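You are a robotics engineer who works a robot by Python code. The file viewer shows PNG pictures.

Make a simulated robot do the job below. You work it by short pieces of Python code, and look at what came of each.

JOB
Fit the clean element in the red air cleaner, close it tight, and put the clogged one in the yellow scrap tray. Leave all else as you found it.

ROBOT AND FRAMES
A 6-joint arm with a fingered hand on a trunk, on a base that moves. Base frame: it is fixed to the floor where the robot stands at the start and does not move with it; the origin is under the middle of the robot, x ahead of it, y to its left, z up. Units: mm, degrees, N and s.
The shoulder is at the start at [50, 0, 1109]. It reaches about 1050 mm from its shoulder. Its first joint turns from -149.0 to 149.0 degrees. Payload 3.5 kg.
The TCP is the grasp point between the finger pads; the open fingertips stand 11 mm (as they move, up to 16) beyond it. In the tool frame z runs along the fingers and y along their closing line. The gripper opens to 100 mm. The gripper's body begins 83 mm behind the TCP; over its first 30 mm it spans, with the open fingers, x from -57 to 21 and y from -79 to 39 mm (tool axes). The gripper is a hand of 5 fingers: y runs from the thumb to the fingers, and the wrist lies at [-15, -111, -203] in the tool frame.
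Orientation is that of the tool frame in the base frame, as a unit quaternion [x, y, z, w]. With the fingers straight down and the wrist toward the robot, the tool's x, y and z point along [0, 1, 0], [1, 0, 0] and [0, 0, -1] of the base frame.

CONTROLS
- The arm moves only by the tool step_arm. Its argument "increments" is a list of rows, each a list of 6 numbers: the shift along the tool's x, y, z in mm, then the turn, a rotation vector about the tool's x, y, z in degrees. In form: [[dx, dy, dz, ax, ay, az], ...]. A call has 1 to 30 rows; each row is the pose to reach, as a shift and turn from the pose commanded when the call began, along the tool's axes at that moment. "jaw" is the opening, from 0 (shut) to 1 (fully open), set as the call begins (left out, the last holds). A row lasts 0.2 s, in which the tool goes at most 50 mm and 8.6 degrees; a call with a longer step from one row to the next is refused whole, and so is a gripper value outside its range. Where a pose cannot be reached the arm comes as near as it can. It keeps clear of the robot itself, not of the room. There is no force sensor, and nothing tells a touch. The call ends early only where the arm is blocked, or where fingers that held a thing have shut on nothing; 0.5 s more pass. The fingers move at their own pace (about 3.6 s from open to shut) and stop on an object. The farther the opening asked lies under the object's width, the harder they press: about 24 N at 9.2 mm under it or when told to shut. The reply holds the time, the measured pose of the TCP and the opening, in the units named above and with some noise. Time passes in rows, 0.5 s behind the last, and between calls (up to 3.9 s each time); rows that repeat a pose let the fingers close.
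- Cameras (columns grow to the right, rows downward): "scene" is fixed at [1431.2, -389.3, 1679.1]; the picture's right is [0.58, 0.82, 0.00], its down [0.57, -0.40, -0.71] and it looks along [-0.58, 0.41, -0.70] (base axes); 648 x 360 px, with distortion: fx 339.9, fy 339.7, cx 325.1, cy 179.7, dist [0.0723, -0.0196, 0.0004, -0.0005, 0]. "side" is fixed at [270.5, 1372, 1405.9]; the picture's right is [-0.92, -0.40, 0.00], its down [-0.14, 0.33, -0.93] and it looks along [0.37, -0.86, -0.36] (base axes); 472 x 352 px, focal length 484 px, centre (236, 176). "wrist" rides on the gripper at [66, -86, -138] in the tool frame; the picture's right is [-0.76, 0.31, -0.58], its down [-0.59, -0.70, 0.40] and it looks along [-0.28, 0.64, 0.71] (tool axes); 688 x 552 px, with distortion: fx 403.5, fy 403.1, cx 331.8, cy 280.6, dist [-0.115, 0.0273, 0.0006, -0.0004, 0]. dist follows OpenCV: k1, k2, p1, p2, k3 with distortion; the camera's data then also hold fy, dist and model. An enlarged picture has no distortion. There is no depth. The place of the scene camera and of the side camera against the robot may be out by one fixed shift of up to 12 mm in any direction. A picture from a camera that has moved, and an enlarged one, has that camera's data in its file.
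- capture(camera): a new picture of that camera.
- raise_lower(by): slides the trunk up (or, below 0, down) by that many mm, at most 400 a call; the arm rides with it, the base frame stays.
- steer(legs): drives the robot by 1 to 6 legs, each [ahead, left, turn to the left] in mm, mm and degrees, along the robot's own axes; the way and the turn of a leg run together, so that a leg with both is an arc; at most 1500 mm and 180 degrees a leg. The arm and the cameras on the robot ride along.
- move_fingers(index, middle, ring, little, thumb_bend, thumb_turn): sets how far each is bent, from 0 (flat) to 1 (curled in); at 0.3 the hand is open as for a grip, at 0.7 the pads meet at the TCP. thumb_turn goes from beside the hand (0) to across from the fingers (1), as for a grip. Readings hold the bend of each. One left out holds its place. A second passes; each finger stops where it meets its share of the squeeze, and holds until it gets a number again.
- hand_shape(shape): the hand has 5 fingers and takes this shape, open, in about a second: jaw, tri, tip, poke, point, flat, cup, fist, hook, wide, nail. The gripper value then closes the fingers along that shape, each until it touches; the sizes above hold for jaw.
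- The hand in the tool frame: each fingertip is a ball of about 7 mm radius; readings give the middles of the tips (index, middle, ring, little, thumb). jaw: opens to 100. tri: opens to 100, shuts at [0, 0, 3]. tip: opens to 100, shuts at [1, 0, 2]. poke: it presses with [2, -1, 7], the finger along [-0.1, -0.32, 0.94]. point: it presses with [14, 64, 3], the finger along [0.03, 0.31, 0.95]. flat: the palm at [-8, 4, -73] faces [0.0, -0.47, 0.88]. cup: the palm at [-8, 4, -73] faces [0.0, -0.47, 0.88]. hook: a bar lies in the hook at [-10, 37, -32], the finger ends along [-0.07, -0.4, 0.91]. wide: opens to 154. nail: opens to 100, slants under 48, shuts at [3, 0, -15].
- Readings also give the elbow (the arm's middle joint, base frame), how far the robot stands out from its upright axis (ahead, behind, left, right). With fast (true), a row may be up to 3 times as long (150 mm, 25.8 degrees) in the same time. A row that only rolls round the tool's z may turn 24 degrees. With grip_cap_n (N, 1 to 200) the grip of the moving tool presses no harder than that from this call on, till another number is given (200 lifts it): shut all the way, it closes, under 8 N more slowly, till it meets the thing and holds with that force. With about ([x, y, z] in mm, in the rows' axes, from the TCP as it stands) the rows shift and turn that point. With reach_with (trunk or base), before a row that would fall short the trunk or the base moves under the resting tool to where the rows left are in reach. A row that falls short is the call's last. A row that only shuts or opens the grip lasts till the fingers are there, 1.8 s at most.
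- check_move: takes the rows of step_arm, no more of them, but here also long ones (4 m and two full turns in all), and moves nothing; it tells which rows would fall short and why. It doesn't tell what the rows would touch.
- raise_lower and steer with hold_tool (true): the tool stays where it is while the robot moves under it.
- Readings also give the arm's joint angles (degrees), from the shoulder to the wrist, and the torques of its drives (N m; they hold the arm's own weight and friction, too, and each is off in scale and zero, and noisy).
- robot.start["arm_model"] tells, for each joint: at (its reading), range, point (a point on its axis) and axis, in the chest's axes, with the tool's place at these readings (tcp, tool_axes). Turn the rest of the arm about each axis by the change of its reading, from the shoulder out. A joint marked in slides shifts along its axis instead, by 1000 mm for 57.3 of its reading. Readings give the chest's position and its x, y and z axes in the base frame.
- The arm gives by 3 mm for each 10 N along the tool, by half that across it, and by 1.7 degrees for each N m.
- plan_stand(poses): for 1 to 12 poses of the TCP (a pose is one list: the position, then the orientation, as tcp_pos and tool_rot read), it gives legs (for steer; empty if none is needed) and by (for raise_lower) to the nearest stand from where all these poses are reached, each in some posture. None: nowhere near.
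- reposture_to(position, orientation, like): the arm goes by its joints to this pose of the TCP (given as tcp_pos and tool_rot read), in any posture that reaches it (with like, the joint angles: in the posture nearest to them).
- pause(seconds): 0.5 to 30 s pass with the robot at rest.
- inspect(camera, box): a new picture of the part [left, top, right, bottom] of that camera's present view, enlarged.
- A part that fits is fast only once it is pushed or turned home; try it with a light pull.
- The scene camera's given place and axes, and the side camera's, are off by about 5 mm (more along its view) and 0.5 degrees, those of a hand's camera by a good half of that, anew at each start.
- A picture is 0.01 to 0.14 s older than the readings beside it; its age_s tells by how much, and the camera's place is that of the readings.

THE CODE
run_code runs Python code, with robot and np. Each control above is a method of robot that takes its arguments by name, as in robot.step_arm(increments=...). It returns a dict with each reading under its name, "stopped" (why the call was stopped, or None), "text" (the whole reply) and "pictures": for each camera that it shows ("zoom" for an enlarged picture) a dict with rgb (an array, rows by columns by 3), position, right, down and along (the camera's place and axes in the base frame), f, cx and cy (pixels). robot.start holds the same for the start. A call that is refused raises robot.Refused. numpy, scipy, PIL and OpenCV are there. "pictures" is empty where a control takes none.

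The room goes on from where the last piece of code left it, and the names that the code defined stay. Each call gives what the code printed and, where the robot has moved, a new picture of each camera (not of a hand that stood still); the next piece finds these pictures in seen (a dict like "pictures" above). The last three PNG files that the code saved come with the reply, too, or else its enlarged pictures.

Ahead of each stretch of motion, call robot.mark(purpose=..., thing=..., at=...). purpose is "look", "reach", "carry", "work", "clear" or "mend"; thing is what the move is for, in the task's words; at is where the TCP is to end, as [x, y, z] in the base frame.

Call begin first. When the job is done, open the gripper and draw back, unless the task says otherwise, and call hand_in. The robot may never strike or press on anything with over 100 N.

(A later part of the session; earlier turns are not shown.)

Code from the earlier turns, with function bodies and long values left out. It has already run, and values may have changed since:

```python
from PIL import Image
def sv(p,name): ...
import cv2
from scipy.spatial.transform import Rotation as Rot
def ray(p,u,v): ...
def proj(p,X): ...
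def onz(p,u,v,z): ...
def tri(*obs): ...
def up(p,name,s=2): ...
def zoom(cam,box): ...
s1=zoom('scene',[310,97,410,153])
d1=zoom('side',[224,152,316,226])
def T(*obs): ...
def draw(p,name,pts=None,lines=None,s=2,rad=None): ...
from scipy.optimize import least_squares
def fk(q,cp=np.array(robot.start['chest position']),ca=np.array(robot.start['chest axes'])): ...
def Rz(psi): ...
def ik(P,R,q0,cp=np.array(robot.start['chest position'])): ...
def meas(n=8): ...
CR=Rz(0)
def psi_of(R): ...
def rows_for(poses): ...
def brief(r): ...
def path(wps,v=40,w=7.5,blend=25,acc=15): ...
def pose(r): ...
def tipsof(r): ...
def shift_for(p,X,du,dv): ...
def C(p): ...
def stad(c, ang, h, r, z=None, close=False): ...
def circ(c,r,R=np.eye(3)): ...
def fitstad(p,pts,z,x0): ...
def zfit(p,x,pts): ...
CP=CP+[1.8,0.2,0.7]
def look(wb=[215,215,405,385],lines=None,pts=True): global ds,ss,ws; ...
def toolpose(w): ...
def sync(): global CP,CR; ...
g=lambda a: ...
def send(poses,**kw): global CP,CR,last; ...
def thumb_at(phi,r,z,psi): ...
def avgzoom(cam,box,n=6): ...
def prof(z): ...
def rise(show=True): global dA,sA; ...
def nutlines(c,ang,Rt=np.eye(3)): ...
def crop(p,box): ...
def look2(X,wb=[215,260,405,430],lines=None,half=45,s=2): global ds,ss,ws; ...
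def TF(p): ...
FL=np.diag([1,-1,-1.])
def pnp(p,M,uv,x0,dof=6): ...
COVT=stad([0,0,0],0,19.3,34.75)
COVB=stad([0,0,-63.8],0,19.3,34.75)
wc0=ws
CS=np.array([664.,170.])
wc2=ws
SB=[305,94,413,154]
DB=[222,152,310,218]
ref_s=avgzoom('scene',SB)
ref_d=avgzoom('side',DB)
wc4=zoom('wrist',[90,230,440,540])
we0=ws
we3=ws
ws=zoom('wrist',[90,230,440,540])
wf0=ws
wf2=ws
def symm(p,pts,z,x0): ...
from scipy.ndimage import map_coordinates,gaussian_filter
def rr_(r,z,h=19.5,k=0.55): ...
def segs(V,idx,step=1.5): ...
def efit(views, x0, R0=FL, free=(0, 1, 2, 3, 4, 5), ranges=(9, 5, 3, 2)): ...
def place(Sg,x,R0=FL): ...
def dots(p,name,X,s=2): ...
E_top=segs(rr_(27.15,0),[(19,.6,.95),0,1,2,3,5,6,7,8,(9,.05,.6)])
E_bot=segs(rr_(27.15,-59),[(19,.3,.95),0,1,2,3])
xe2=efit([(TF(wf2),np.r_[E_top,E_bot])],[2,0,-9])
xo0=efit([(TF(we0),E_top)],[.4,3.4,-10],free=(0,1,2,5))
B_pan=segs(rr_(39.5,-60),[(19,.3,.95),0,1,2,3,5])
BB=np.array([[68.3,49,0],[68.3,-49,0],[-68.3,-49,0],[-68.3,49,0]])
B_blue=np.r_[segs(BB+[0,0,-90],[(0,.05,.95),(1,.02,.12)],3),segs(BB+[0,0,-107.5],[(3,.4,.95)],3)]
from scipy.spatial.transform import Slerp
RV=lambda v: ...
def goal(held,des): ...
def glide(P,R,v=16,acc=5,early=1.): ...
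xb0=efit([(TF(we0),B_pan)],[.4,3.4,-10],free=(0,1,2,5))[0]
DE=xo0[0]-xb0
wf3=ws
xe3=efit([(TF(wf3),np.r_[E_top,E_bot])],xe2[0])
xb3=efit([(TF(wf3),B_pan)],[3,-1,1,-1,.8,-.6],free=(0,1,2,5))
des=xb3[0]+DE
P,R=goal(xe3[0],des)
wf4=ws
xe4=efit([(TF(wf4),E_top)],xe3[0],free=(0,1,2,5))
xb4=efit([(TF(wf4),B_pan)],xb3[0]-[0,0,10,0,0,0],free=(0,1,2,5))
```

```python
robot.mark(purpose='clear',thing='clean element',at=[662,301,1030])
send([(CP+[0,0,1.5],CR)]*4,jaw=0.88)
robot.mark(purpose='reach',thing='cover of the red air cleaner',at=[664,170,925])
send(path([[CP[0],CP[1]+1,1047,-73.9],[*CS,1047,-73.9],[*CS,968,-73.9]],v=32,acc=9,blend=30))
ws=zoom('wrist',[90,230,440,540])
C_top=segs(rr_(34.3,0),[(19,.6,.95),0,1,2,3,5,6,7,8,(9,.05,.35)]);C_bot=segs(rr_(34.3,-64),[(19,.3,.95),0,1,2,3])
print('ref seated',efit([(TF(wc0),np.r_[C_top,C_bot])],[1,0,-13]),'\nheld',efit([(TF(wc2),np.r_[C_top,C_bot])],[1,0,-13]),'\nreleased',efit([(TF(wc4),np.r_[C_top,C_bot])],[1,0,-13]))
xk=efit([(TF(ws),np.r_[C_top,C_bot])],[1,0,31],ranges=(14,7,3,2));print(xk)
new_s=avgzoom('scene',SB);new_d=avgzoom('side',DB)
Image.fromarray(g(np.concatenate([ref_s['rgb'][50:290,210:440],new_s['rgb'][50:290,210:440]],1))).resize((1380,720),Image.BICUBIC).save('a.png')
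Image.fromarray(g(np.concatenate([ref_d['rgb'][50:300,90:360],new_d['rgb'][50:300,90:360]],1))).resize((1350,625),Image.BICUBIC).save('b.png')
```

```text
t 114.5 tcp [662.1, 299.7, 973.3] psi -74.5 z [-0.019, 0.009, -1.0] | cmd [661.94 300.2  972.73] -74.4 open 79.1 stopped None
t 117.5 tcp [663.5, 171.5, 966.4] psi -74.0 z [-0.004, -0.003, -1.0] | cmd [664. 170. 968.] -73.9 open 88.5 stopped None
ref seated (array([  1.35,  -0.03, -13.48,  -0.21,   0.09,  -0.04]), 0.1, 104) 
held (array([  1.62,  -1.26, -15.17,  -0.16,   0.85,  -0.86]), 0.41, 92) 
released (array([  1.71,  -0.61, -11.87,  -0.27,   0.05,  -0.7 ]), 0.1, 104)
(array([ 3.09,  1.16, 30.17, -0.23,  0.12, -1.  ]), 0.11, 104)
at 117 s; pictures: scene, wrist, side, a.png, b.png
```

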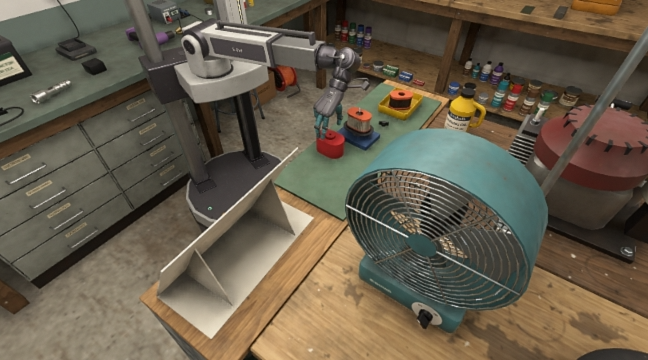

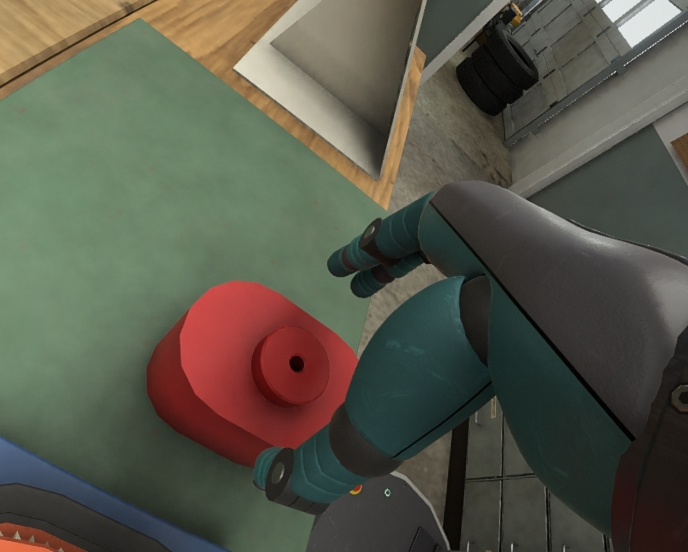

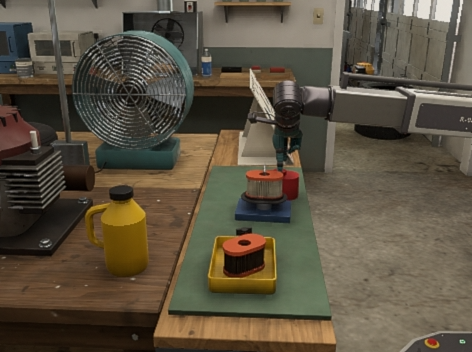

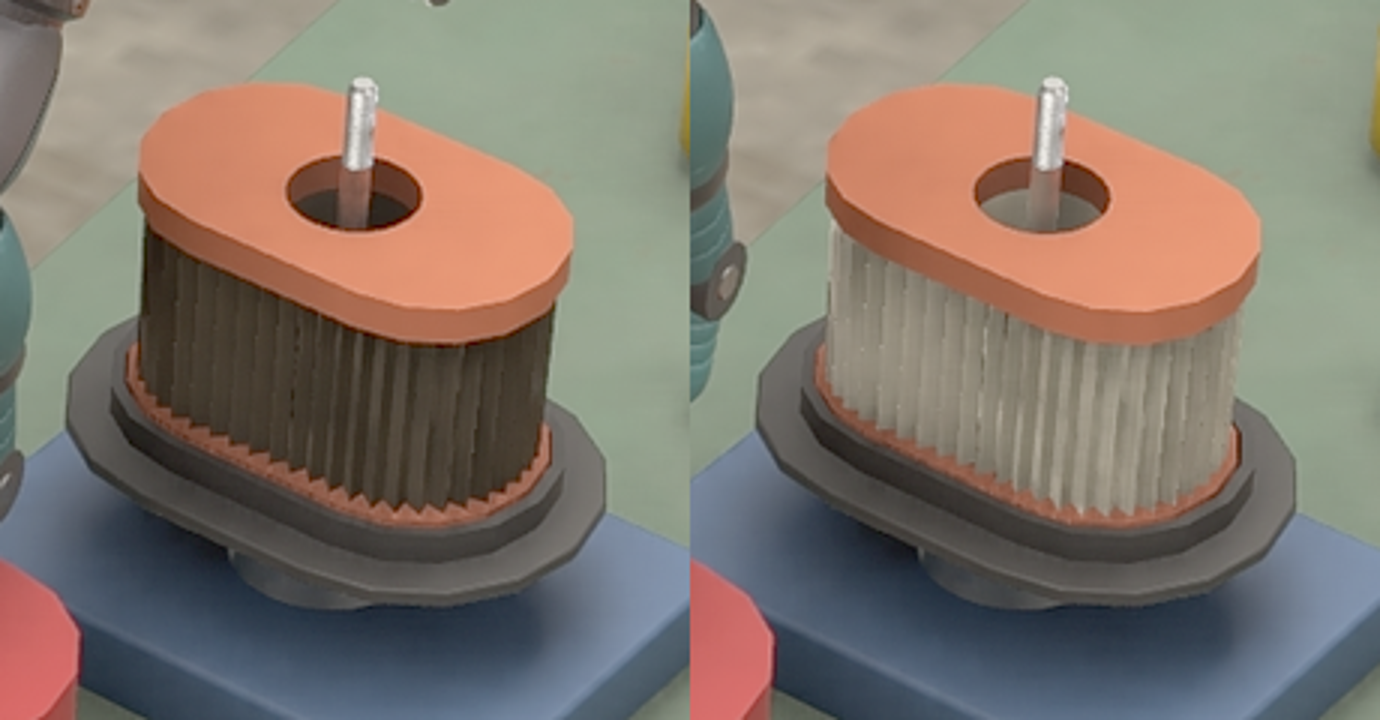

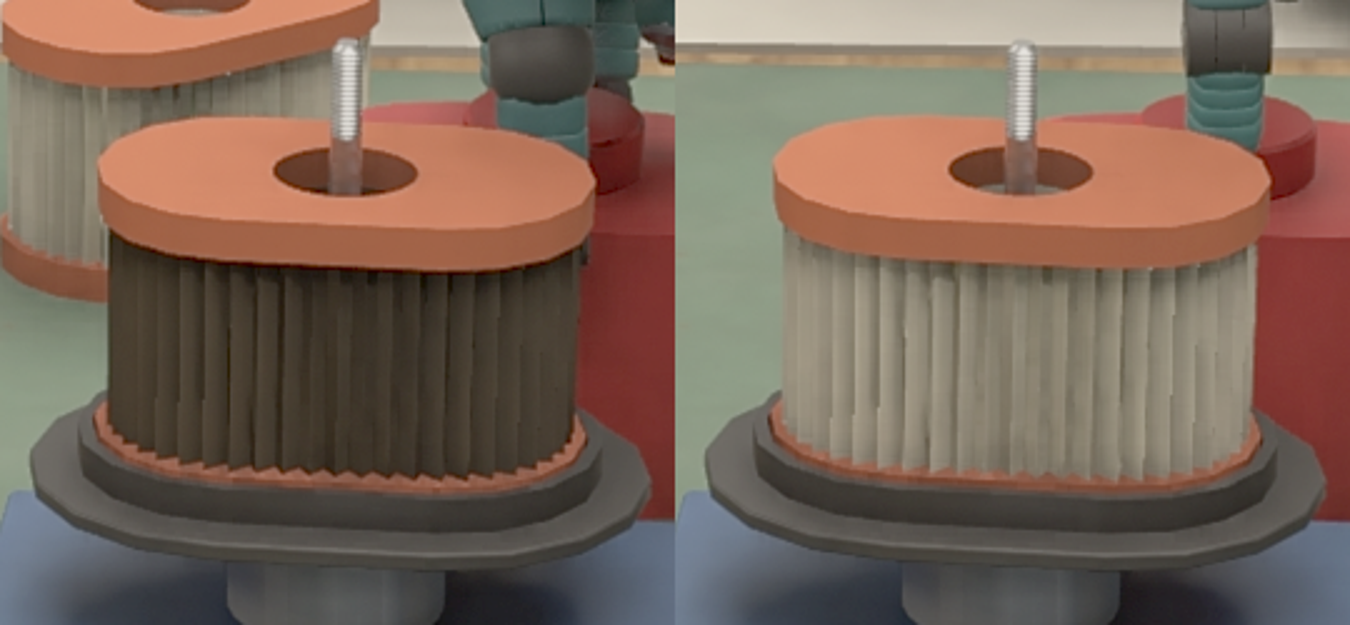

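```python
P=CP+CR@[1.5,1.6,43.2]
send(path([[*P,-73.4]],v=16,acc=7))
wk0=zoom('wrist',[90,230,440,540]);xk0=efit([(TF(wk0),np.r_[C_top,C_bot])],[1.5,0,-13],ranges=(14,7,3,2));print(xk0)
assert xk0[1]<.3 and np.abs(xk0[0][:3]-[1.5,0,-13]).max()<3
send([(CP,CR)],jaw=0.55,grip_cap_n=16);print(last['fingertips'])
robot.mark(purpose='carry',thing='cover of the red air cleaner',at=[662,304,973])
send(path([[CP[0],CP[1],1085,-73.6],[662.1,304.5,1082,-73.9],[662.1,304.5,1064,-73.9]],v=34,acc=7,blend=35))
look2(CP-[0,0,70],wb=[90,230,440,540],half=65);wk1=ws
xk1=efit([(TF(wk1),np.r_[C_top,C_bot])],xk0[0],ranges=(4,3,2));print(xk1)
xb=efit([(TF(wk1),B_pan)],[2,2,80],free=(0,1,2,5));print(xb)
dots(TF(wk1),'a.png',np.r_[place(np.r_[C_top,C_bot],xk1[0]),place(B_pan,xb[0])])
```

```text
t 118.8 tcp [666.8, 168.0, 923.9] psi -73.4 z [0.002, 0.002, -1.0] | cmd [665.88 168.88 924.8 ] -73.4 open 88.5 stopped None
(array([  0.61,  -1.56, -12.7 ,  -0.49,  -0.26,  -0.52]), 0.1, 104)
t 120.1 tcp [666.7, 168.0, 924.2] psi -73.4 z [0.001, 0.004, -1.0] | cmd [665.88 168.88 924.8 ] -73.4 open 64.3 stopped None
[[9.2, 38.8, 3.8], [-8.7, 39.4, 3.7], [-22.6, -18.3, -45.6], [-30.6, -16.9, -56.6], [-0.3, -42.2, 3.0]]
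t 123.4 tcp [661.4, 303.8, 1062.8] psi -74.0 z [0.004, -0.001, -1.0] | cmd [ 662.1  304.5 1064. ] -73.9 open 65.1 stopped None
[[9.1, 40.5, 3.8], [-9.8, 39.2, 4.1], [-23.4, -20.5, -54.0], [-32.5, -17.4, -61.5], [-0.3, -42.2, 3.0]] [-0.55, 18.07, -1.27, 5.34, -0.54, -0.03, -0.05]
(array([  1.06,  -0.82, -13.69,  -0.76,  -0.96,  -1.59]), 0.27, 83)
(array([ 2.18,  3.53, 81.77,  0.  ,  0.  , -0.18]), 0.15, 46)
at 123 s; pictures: scene, wrist, side, b.png, c.png, a.png
```

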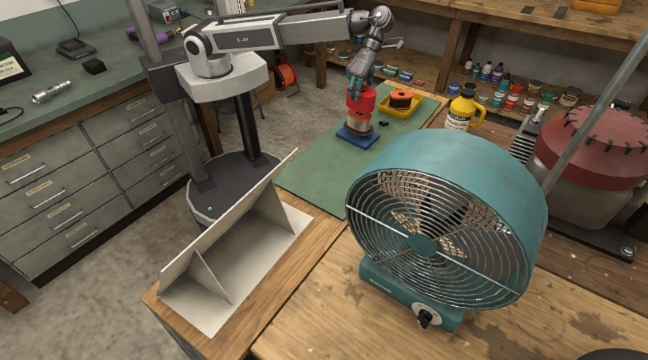

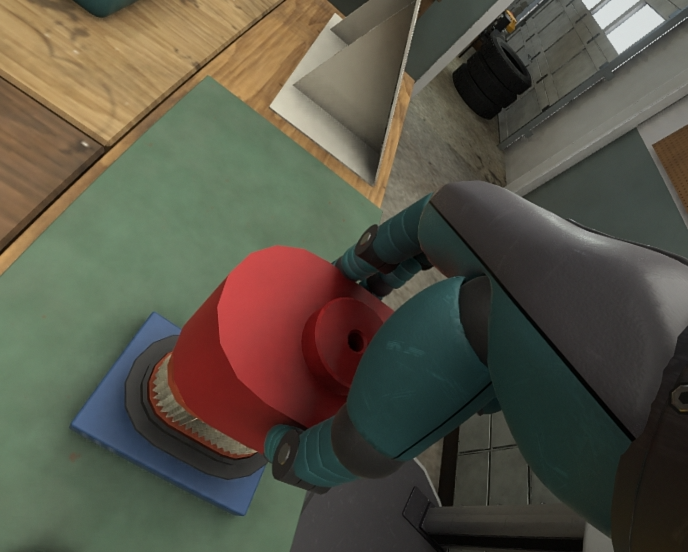

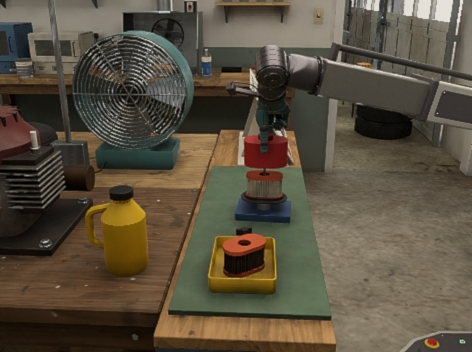

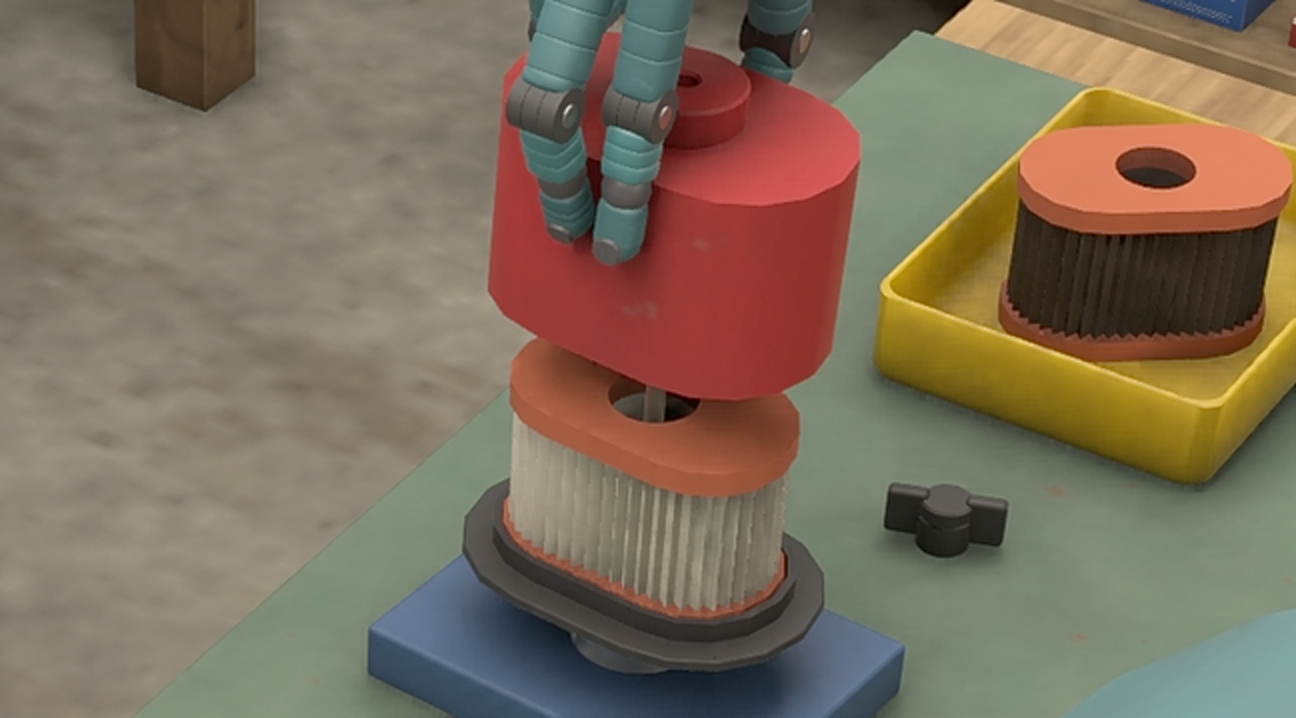

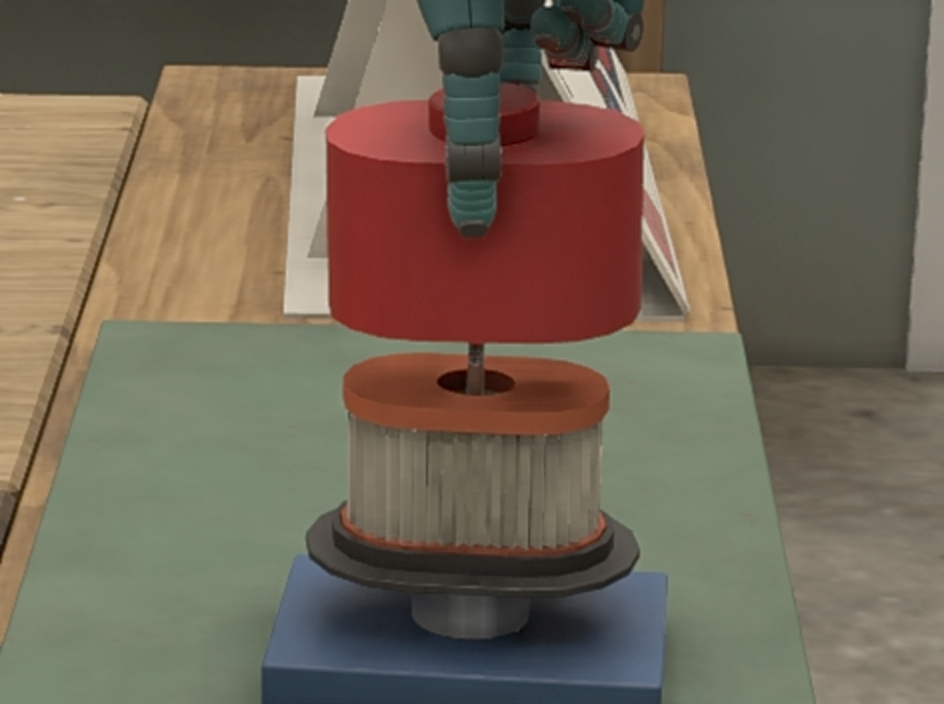

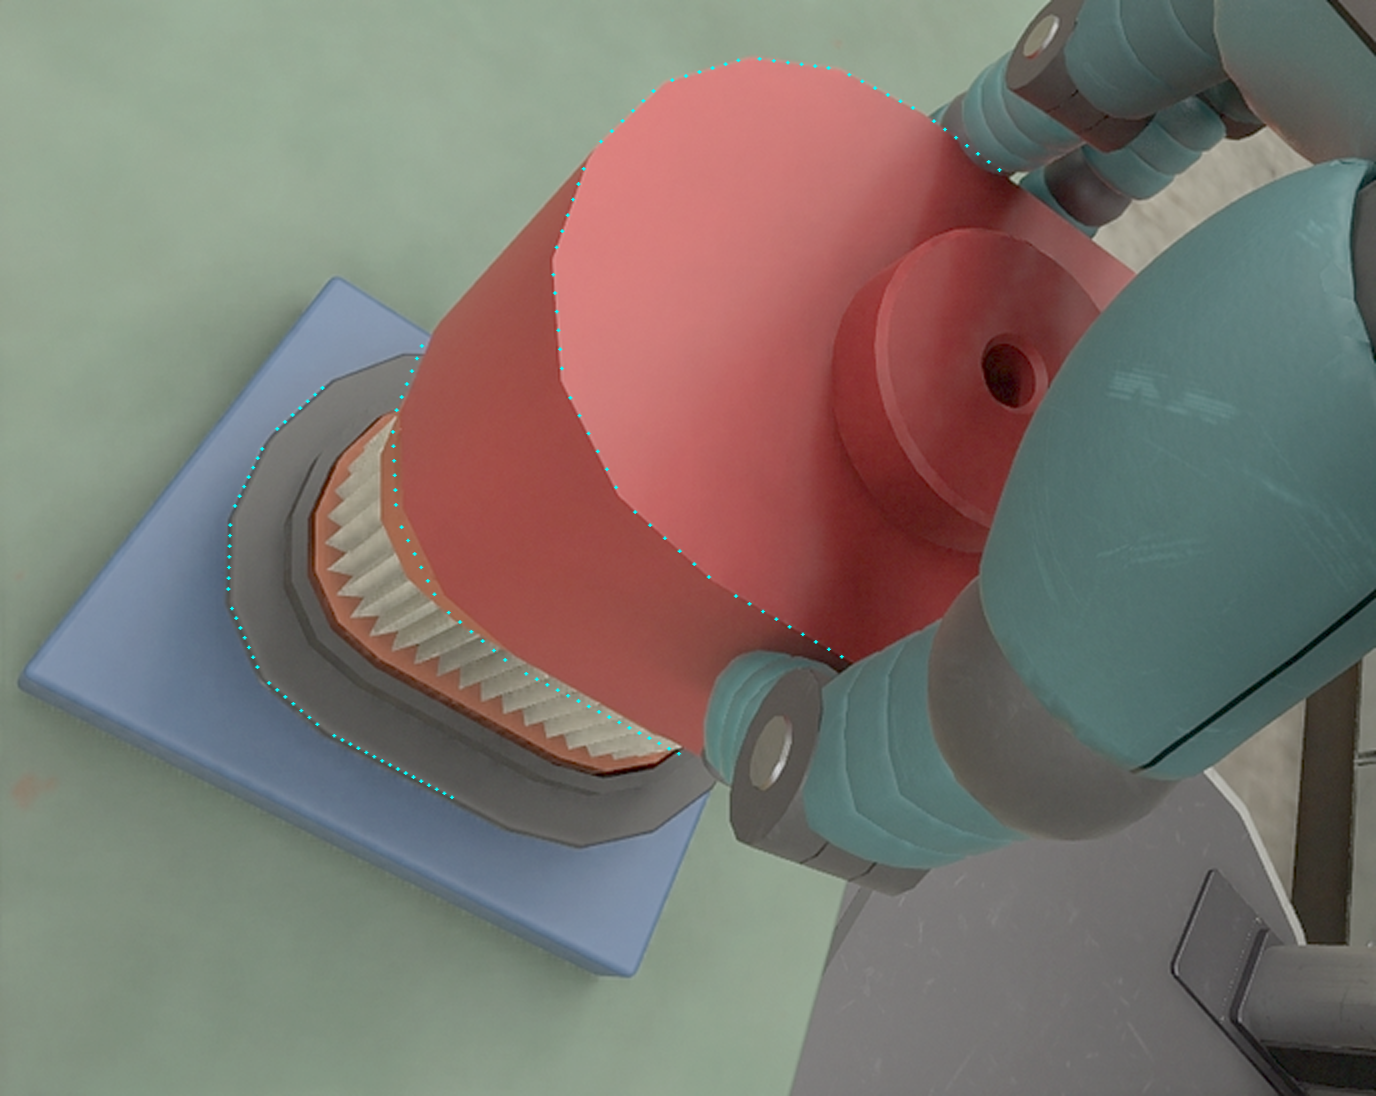

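```python
def redimg(p):
    a=p['rgb'].astype(float)+1;q=dict(p)
    m=np.clip((.5-a[...,1]/a[...,0])/.2,0,1)*np.clip((.15-(a[...,1]-a[...,2])/a[...,0])/.09,0,1)
    q['rgb']=np.repeat((255*m**2)[...,None],3,2).astype(np.uint8);return q
tp_={0:(712,579),1:(619,494),2:(562,379),3:(553,258),4:(590,154),5:(660,84),6:(749,58),7:(838,69)};bt_={3:(397,418),2:(404,507),1:(443,594),0:(513,656)}
x0=pnp(wk1,np.r_[COVT[list(tp_)],COVB[list(bt_)]],list(tp_.values())+list(bt_.values()),[0,0,-13]);print(x0)
def coverfit(w,x0,ranges=(7,4,3,2)): return efit([(TF(w),C_top),(TF(redimg(w)),C_bot)],x0,ranges=ranges)
xk1=coverfit(wk1,x0[0]);print(xk1, efit([(TF(wk1),np.r_[C_top,C_bot])],xk1[0],ranges=(2,1.5)))
xc0=coverfit(wc0,[1,0,-13]);print(xc0)
dots(TF(wk1),'a.png',place(np.r_[C_top,C_bot],xk1[0]))
```

```text
(array([  0.66,   0.07, -11.7 ,  -1.26,  -1.15,  -1.01]), 2.5)
(array([  0.85,  -0.1 , -12.4 ,  -1.71,  -1.28,  -1.08]), 0.2, 102) (array([  0.88,  -0.29, -12.61,  -1.57,  -1.33,  -0.8 ]), 0.17, 100)
(array([  1.3 ,   0.14, -13.33,  -0.36,  -0.04,  -0.15]), 0.18, 104)
at 123 s; pictures: a.png
```

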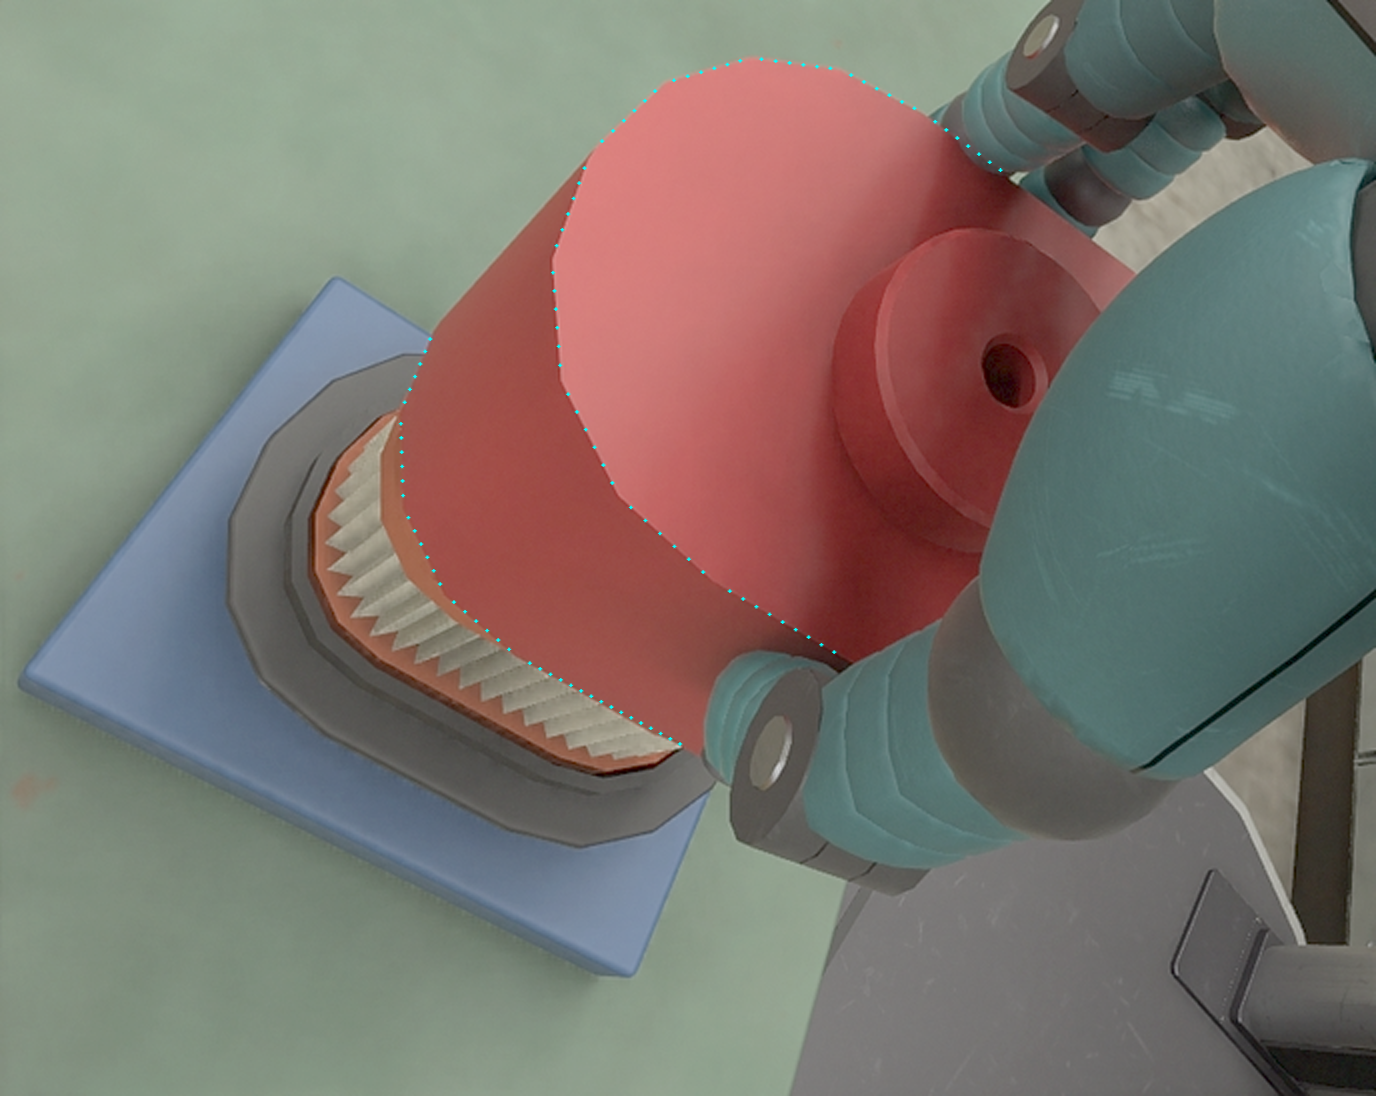

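```python
DC=np.array([DE[0],DE[1],-4.2,-.3,0,-.05])
des=xb[0]+DC;des[2]-=29
P,R=goal(xk1[0],des);print(P,psi_of(R),R[:,2])
Rprev=CR.copy()
send(glide(P,R,v=13,acc=5,early=.3))
look2(np.array([662,305,975]),wb=[90,230,440,540],half=45);wk2=ws
xk2=coverfit(wk2,xk1[0],(3,2));tl=np.degrees(Rot.from_matrix(CR.T@Rprev).as_rotvec())
xb2=efit([(TF(wk2),B_pan)],np.r_[1,0,21,tl],free=(0,1,2,5));print(xk2,xb2)
des=xb2[0]+DC;d=RV(des[3:]).T@(des[:3]-xk2[0][:3]);print('to go, in cleaner axes',d,des[3:]-xk2[0][3:])
# the same from the fixed cameras
Rw=Rot.from_euler('z',16.1,degrees=True).as_matrix()
Vt,Vb=rr_(34.3,0),rr_(34.3,-64)
Ss=np.r_[segs(Vt,[1,2,3,5,6,7]),segs(Vb,[3,5,6,7,8,9,10,11])];Sd=np.r_[segs(Vt,[0,1,2,3,5,6,7,11,12,13,15,16,17,18]),segs(Vb,[0,1,2,16,17,18,19])]
def vert(V,i): return np.array([np.r_[V[i][:2],z,0,0,1] for z in np.linspace(-6,-58,18)])
Sd=np.r_[Sd,vert(Vt,4),vert(Vt,14)]
print('fixed cams now',efit([(ss,Ss),(ds,Sd)],[662.6,304.8,1018],R0=Rw,ranges=(5,3,2)))
print('fixed cams start',efit([(C(s1),Ss),(C(d1),Sd)],[662.6,304.8,989],R0=Rw,ranges=(5,3,2)))
```

```text
[ 664.02  301.45 1003.02] -74.73603528735411 [ 0.01  0.03 -1.  ]
t 125.4 tcp [665.2, 300.7, 1002.3] psi -74.8 z [0.017, 0.026, -1.0] | cmd [ 664.02  301.45 1003.02] -74.7 open 65.1 stopped None
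[[9.1, 40.5, 3.8], [-9.8, 39.2, 4.1], [-23.4, -20.5, -54.0], [-32.5, -17.4, -61.5], [-0.3, -42.2, 3.0]] [-0.24, 17.98, -0.97, 3.06, -0.55, -0.07, -0.14]
(array([  0.87,  -0.08, -12.26,  -1.67,  -1.02,  -1.13]), 0.15, 101) (array([-0.48, -0.26, 22.33, -1.42, -1.27, -0.81]), 0.1, 46)
to go, in cleaner axes [-1.27 -0.97 30.41] [-0.04 -0.26  0.27]
fixed cams now (array([ 664.15,  304.03, 1016.04,   -0.34,   -0.07,   -0.21]), 0.32, 265)
fixed cams start (array([662.02, 305.58, 988.85,  -0.64,  -0.17,   0.18]), 0.38, 260)
at 125 s; pictures: scene, wrist, side, a.png, b.png, c.png
```

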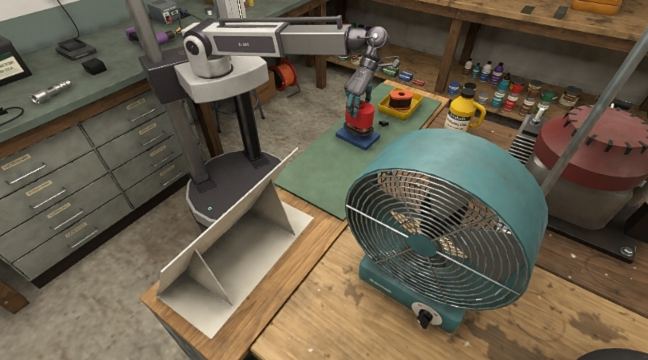

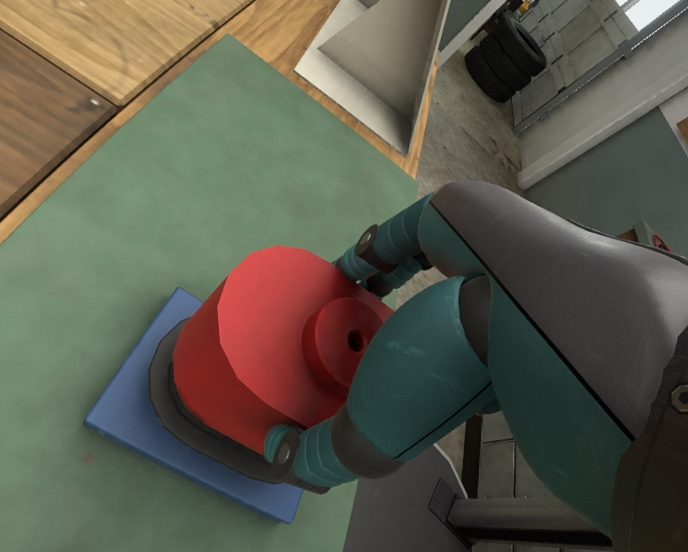

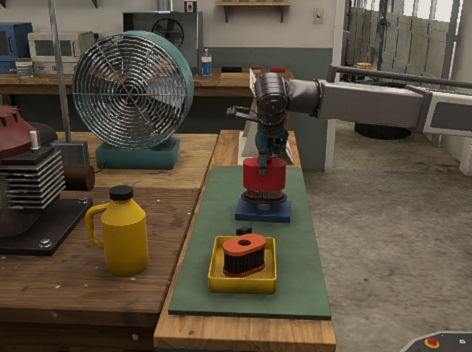

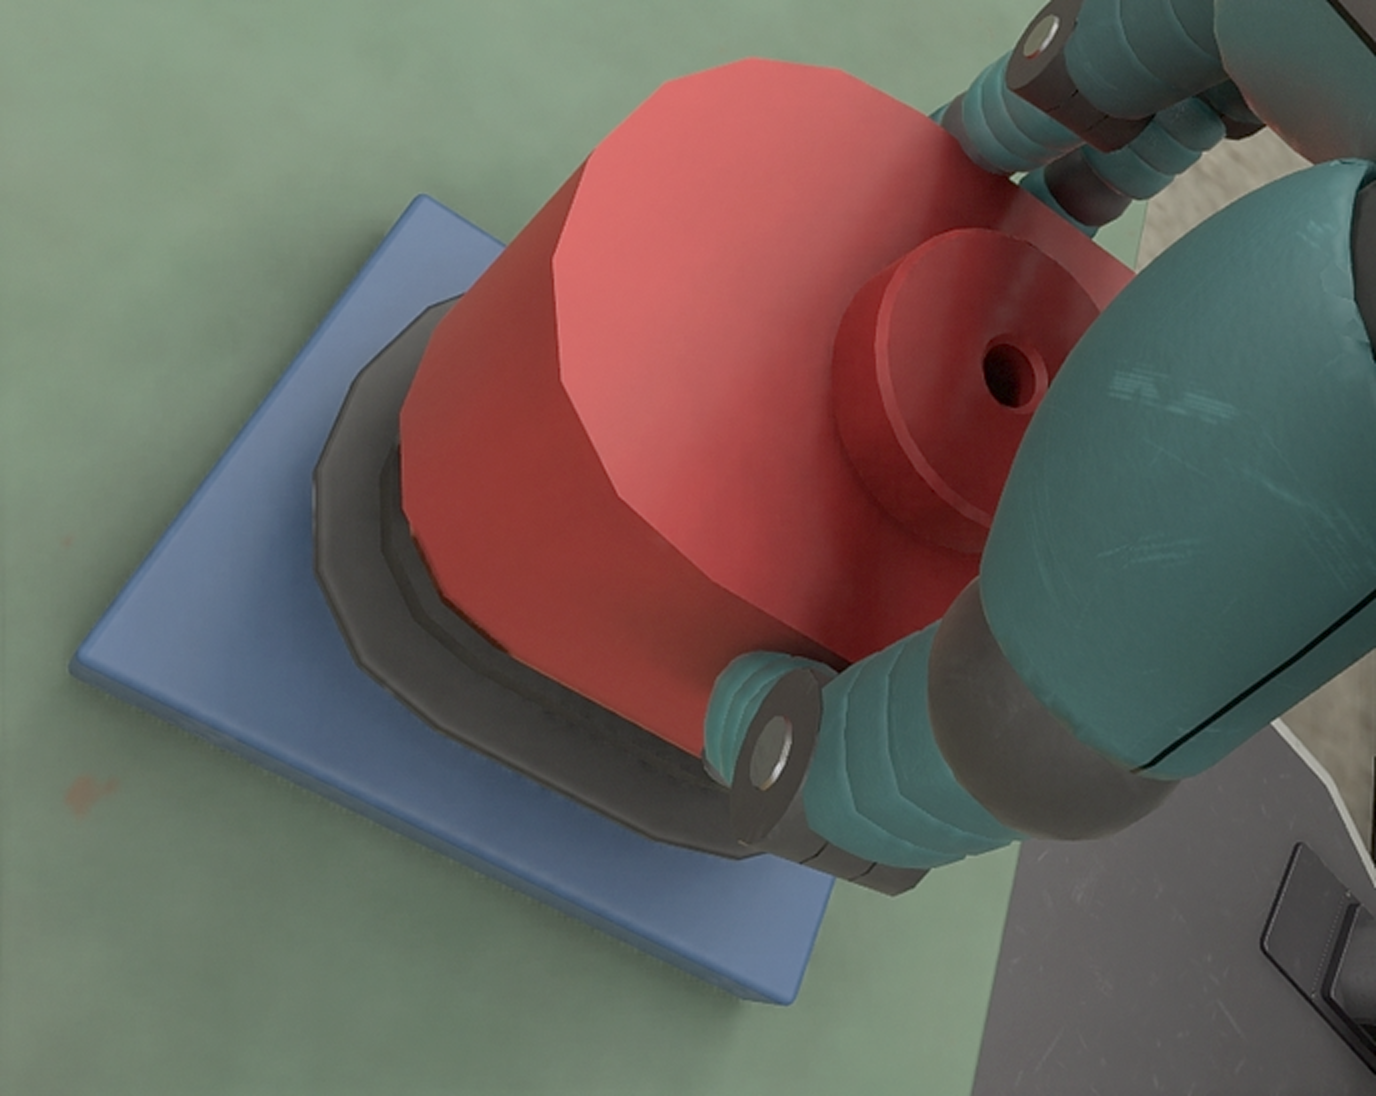

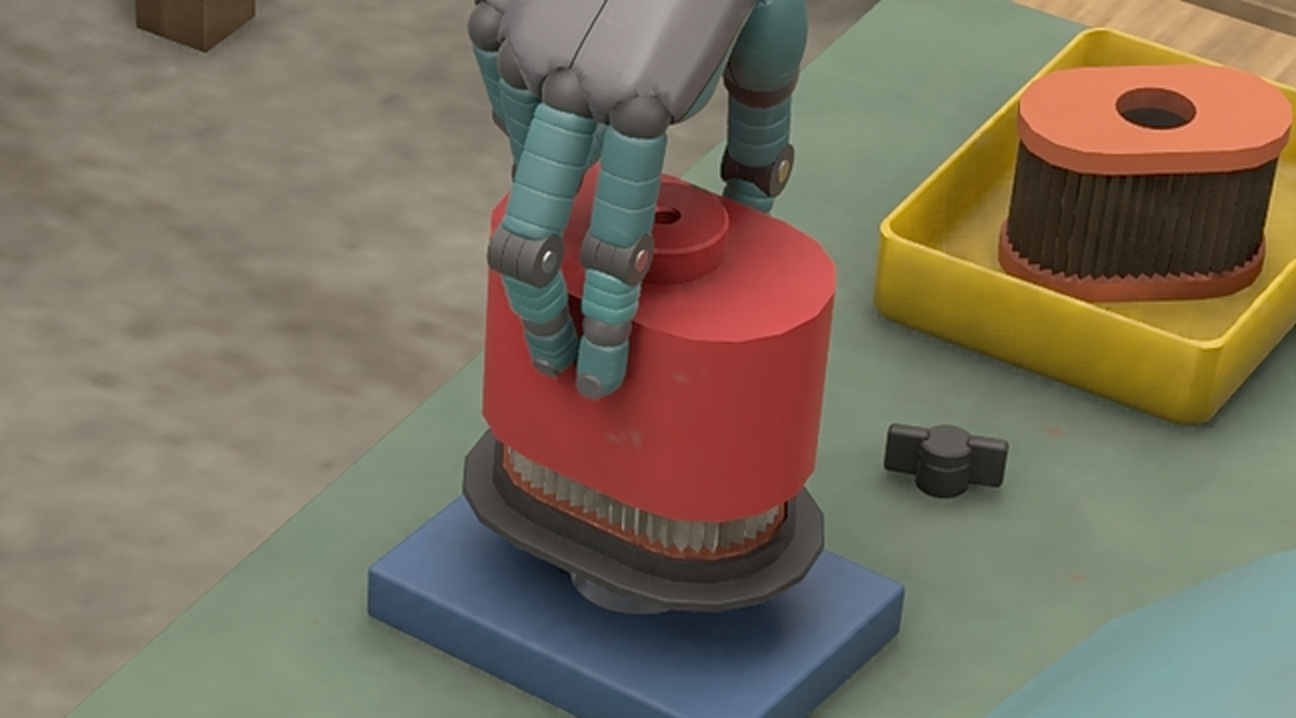

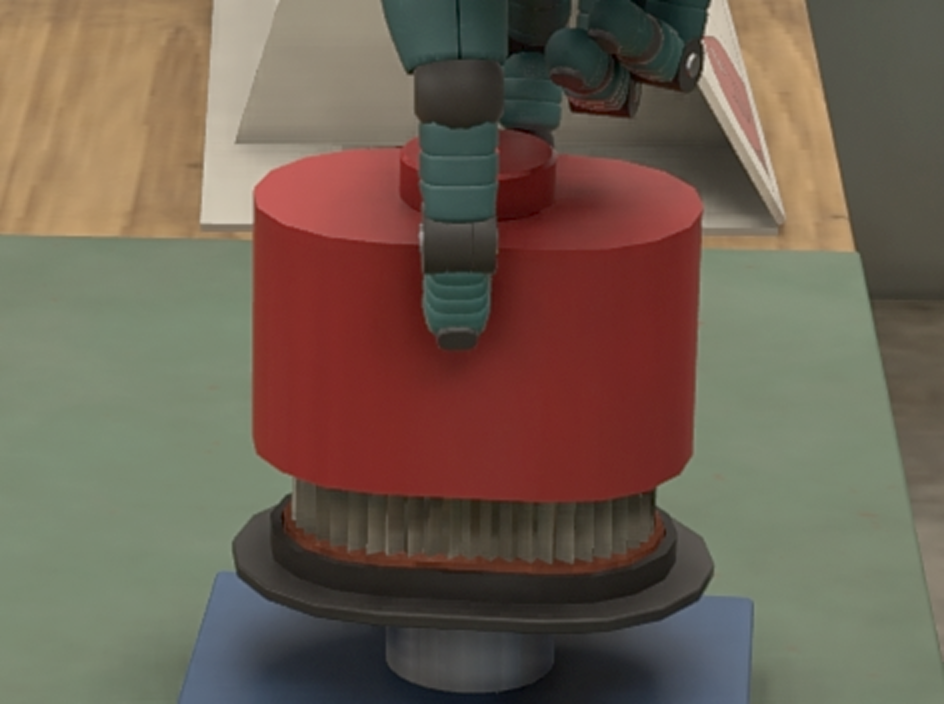

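```python
P=CP+[-1.8,1.1,0]
send([(P-[0,0,z],CR) for z in (1,3,6,9.5,13.5,17)])
def covercheck():
    global xk2,xb2
    look2(np.array([662,305,975]),wb=[90,230,440,540],half=45)
    xk2=coverfit(ws,xk2[0],(4,3,2));xb2=efit([(TF(ws),B_pan)],np.r_[1,0,CP[2]-981.5,tl],free=(0,1,2,5));print(xk2,xb2)
    des=xb2[0]+DC;d=RV(des[3:]).T@(des[:3]-xk2[0][:3]);print('to go, in cleaner axes',d,des[3:]-xk2[0][3:])
    print('fixed cams now',efit([(ss,Ss),(ds,Sd)],[662.2,305.2,max(989,CP[2]+13)],R0=Rw,ranges=(5,3,2)))
covercheck()
```

```text
t 126.9 tcp [663.2, 301.3, 985.0] psi -74.8 z [0.019, 0.027, -0.999] | cmd [662.22 302.55 986.02] -74.7 open 65.1 stopped None
[[9.1, 40.5, 3.8], [-9.8, 39.2, 4.1], [-23.4, -20.5, -54.0], [-32.5, -17.4, -61.5], [-0.3, -42.2, 3.0]] [-0.37, 17.82, -1.04, 2.02, -0.48, -0.29, -0.01]
(array([  1.16,  -0.1 , -12.41,  -1.78,  -1.7 ,  -0.83]), 0.13, 102) (array([ 2.19,  0.12,  2.28, -1.42, -1.27, -1.13]), 0.12, 50)
to go, in cleaner axes [ 0.65  0.05 10.49] [ 0.07  0.43 -0.34]
fixed cams now (array([661.68, 305.14, 999.34,  -0.4 ,   0.18,  -0.1 ]), 0.31, 266)
at 127 s; pictures: scene, wrist, side, a.png, b.png, c.png
```

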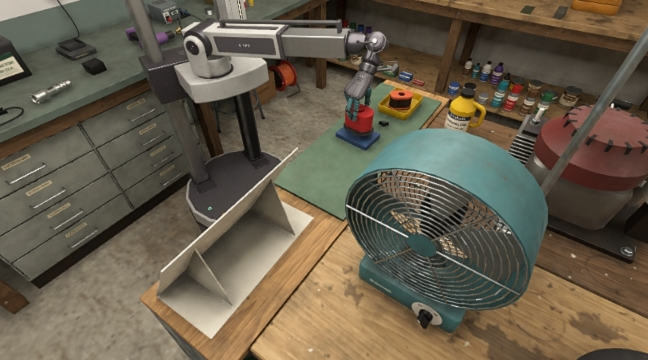

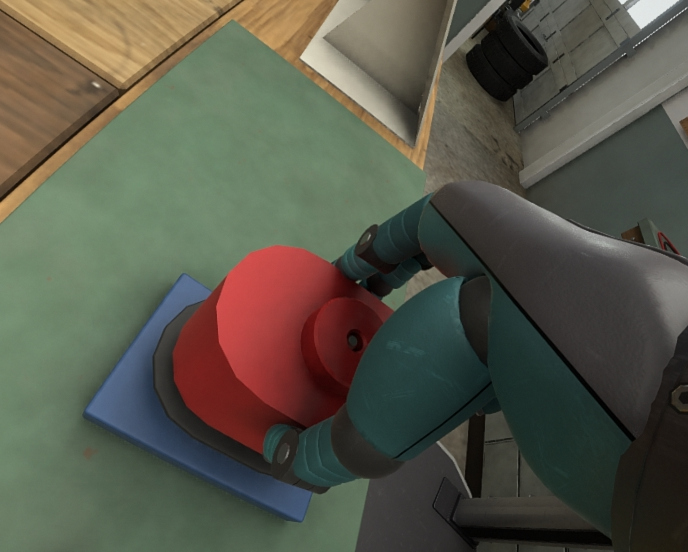

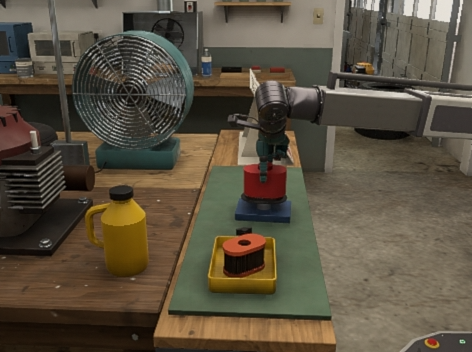

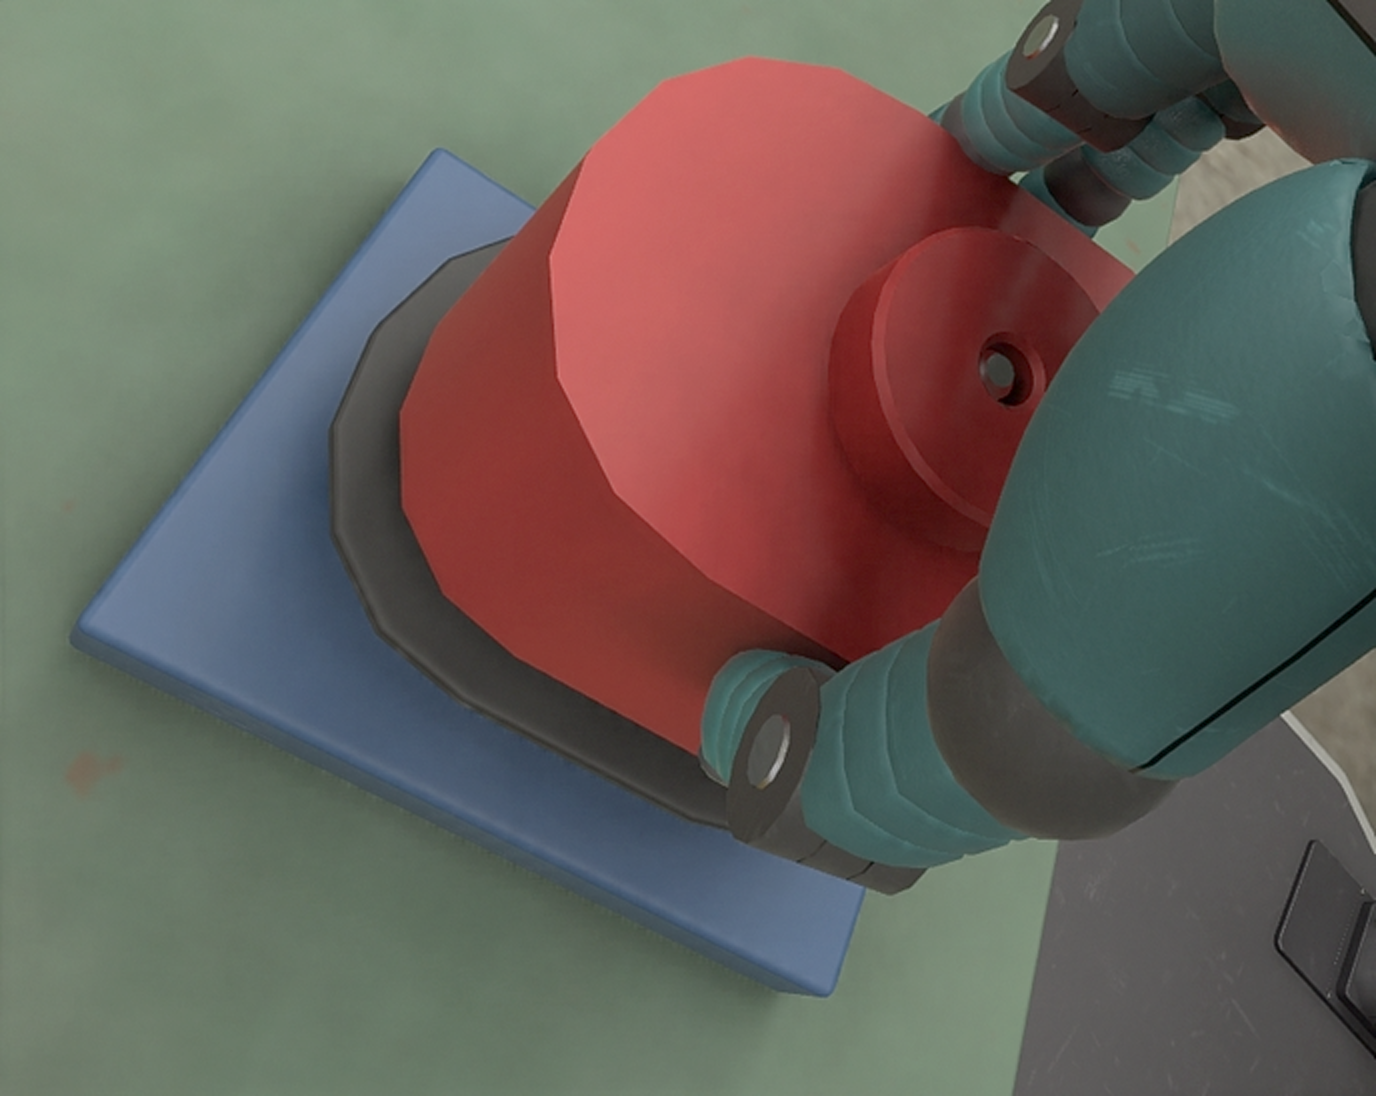

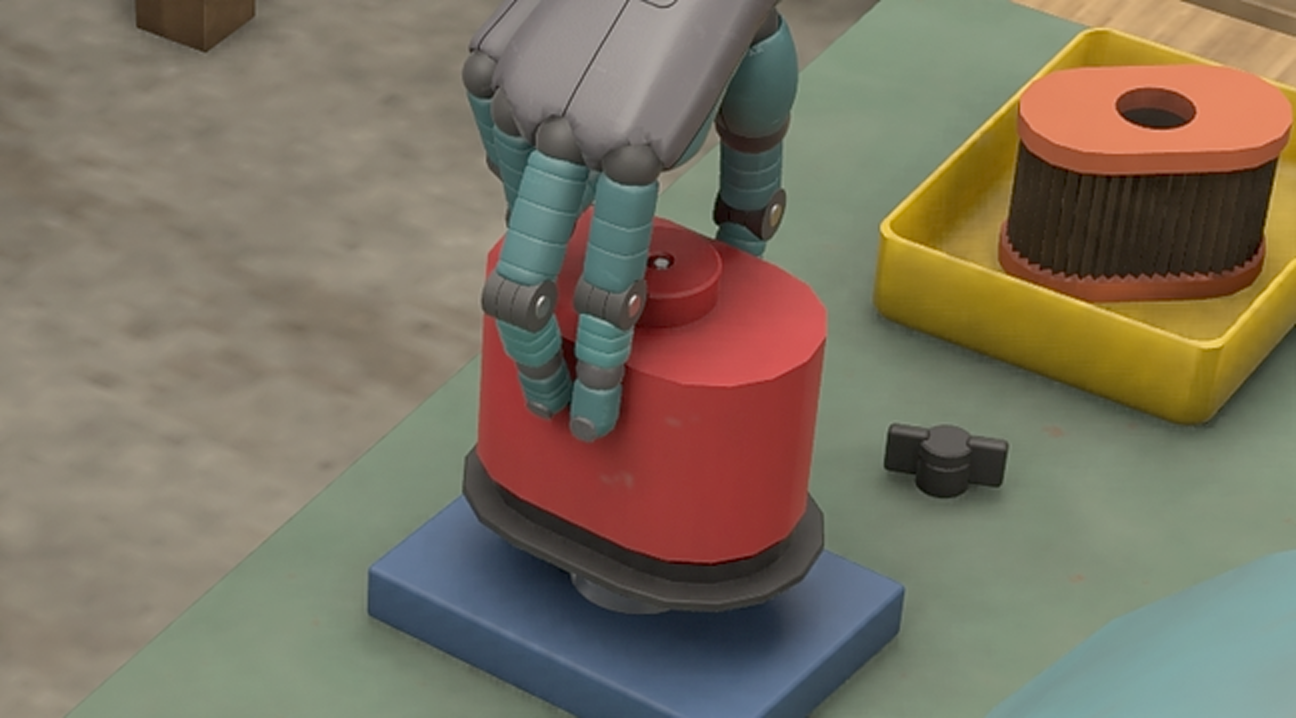

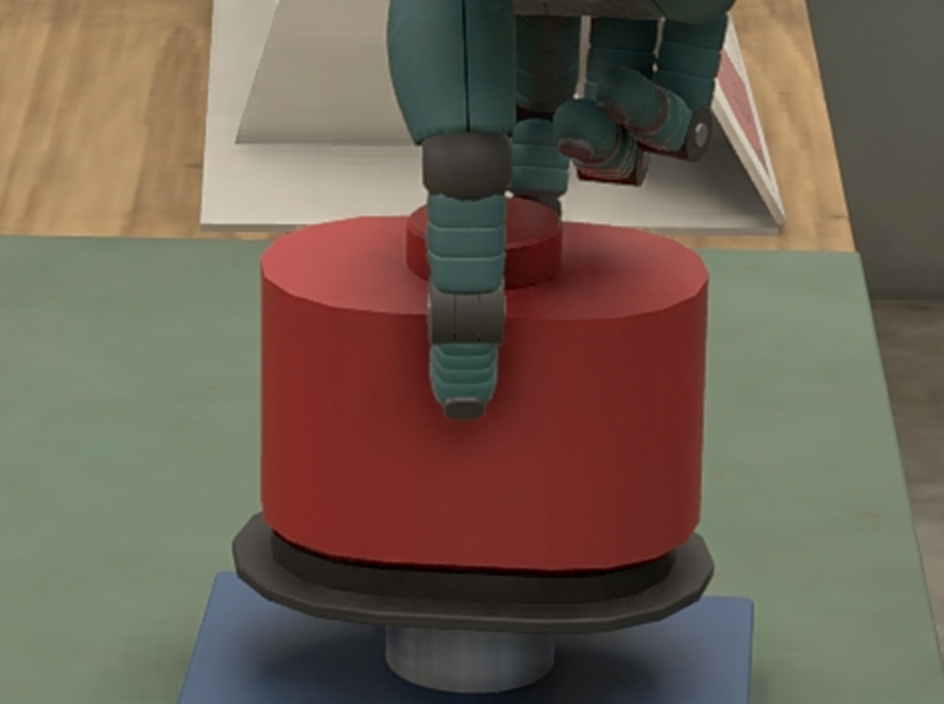

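```python
P=CP+[0.9,0.5,0]
robot.mark(purpose='work',thing='cover of the red air cleaner',at=(P-[0,0,12.5]).tolist())
send([(P-[0,0,z],CR) for z in (1.5,4,6.5,9,11,12.5)])
covercheck()
```

```text
t 128.4 tcp [664.5, 303.7, 973.8] psi -74.8 z [0.019, 0.027, -0.999] | cmd [663.12 303.05 973.52] -74.7 open 65.1 stopped None
[[9.1, 40.5, 3.8], [-9.8, 39.2, 4.1], [-23.4, -20.5, -54.0], [-32.5, -17.4, -61.5], [-0.3, -42.2, 3.0]] [-0.36, 16.29, -1.11, 2.16, -0.36, -0.1, -0.13]
(array([  0.98,  -0.11, -12.56,  -1.75,  -1.49,  -0.96]), 0.1, 103) (array([ 1.11,  1.27, -7.75, -1.42, -1.27, -0.98]), 0.12, 49)
to go, in cleaner axes [-0.49  1.49  0.67] [ 0.04  0.21 -0.07]
fixed cams now (array([662.37, 306.97, 988.57,  -0.21,  -0.09,  -0.05]), 0.34, 250)
at 128 s; pictures: scene, wrist, side, a.png, b.png, c.png
```

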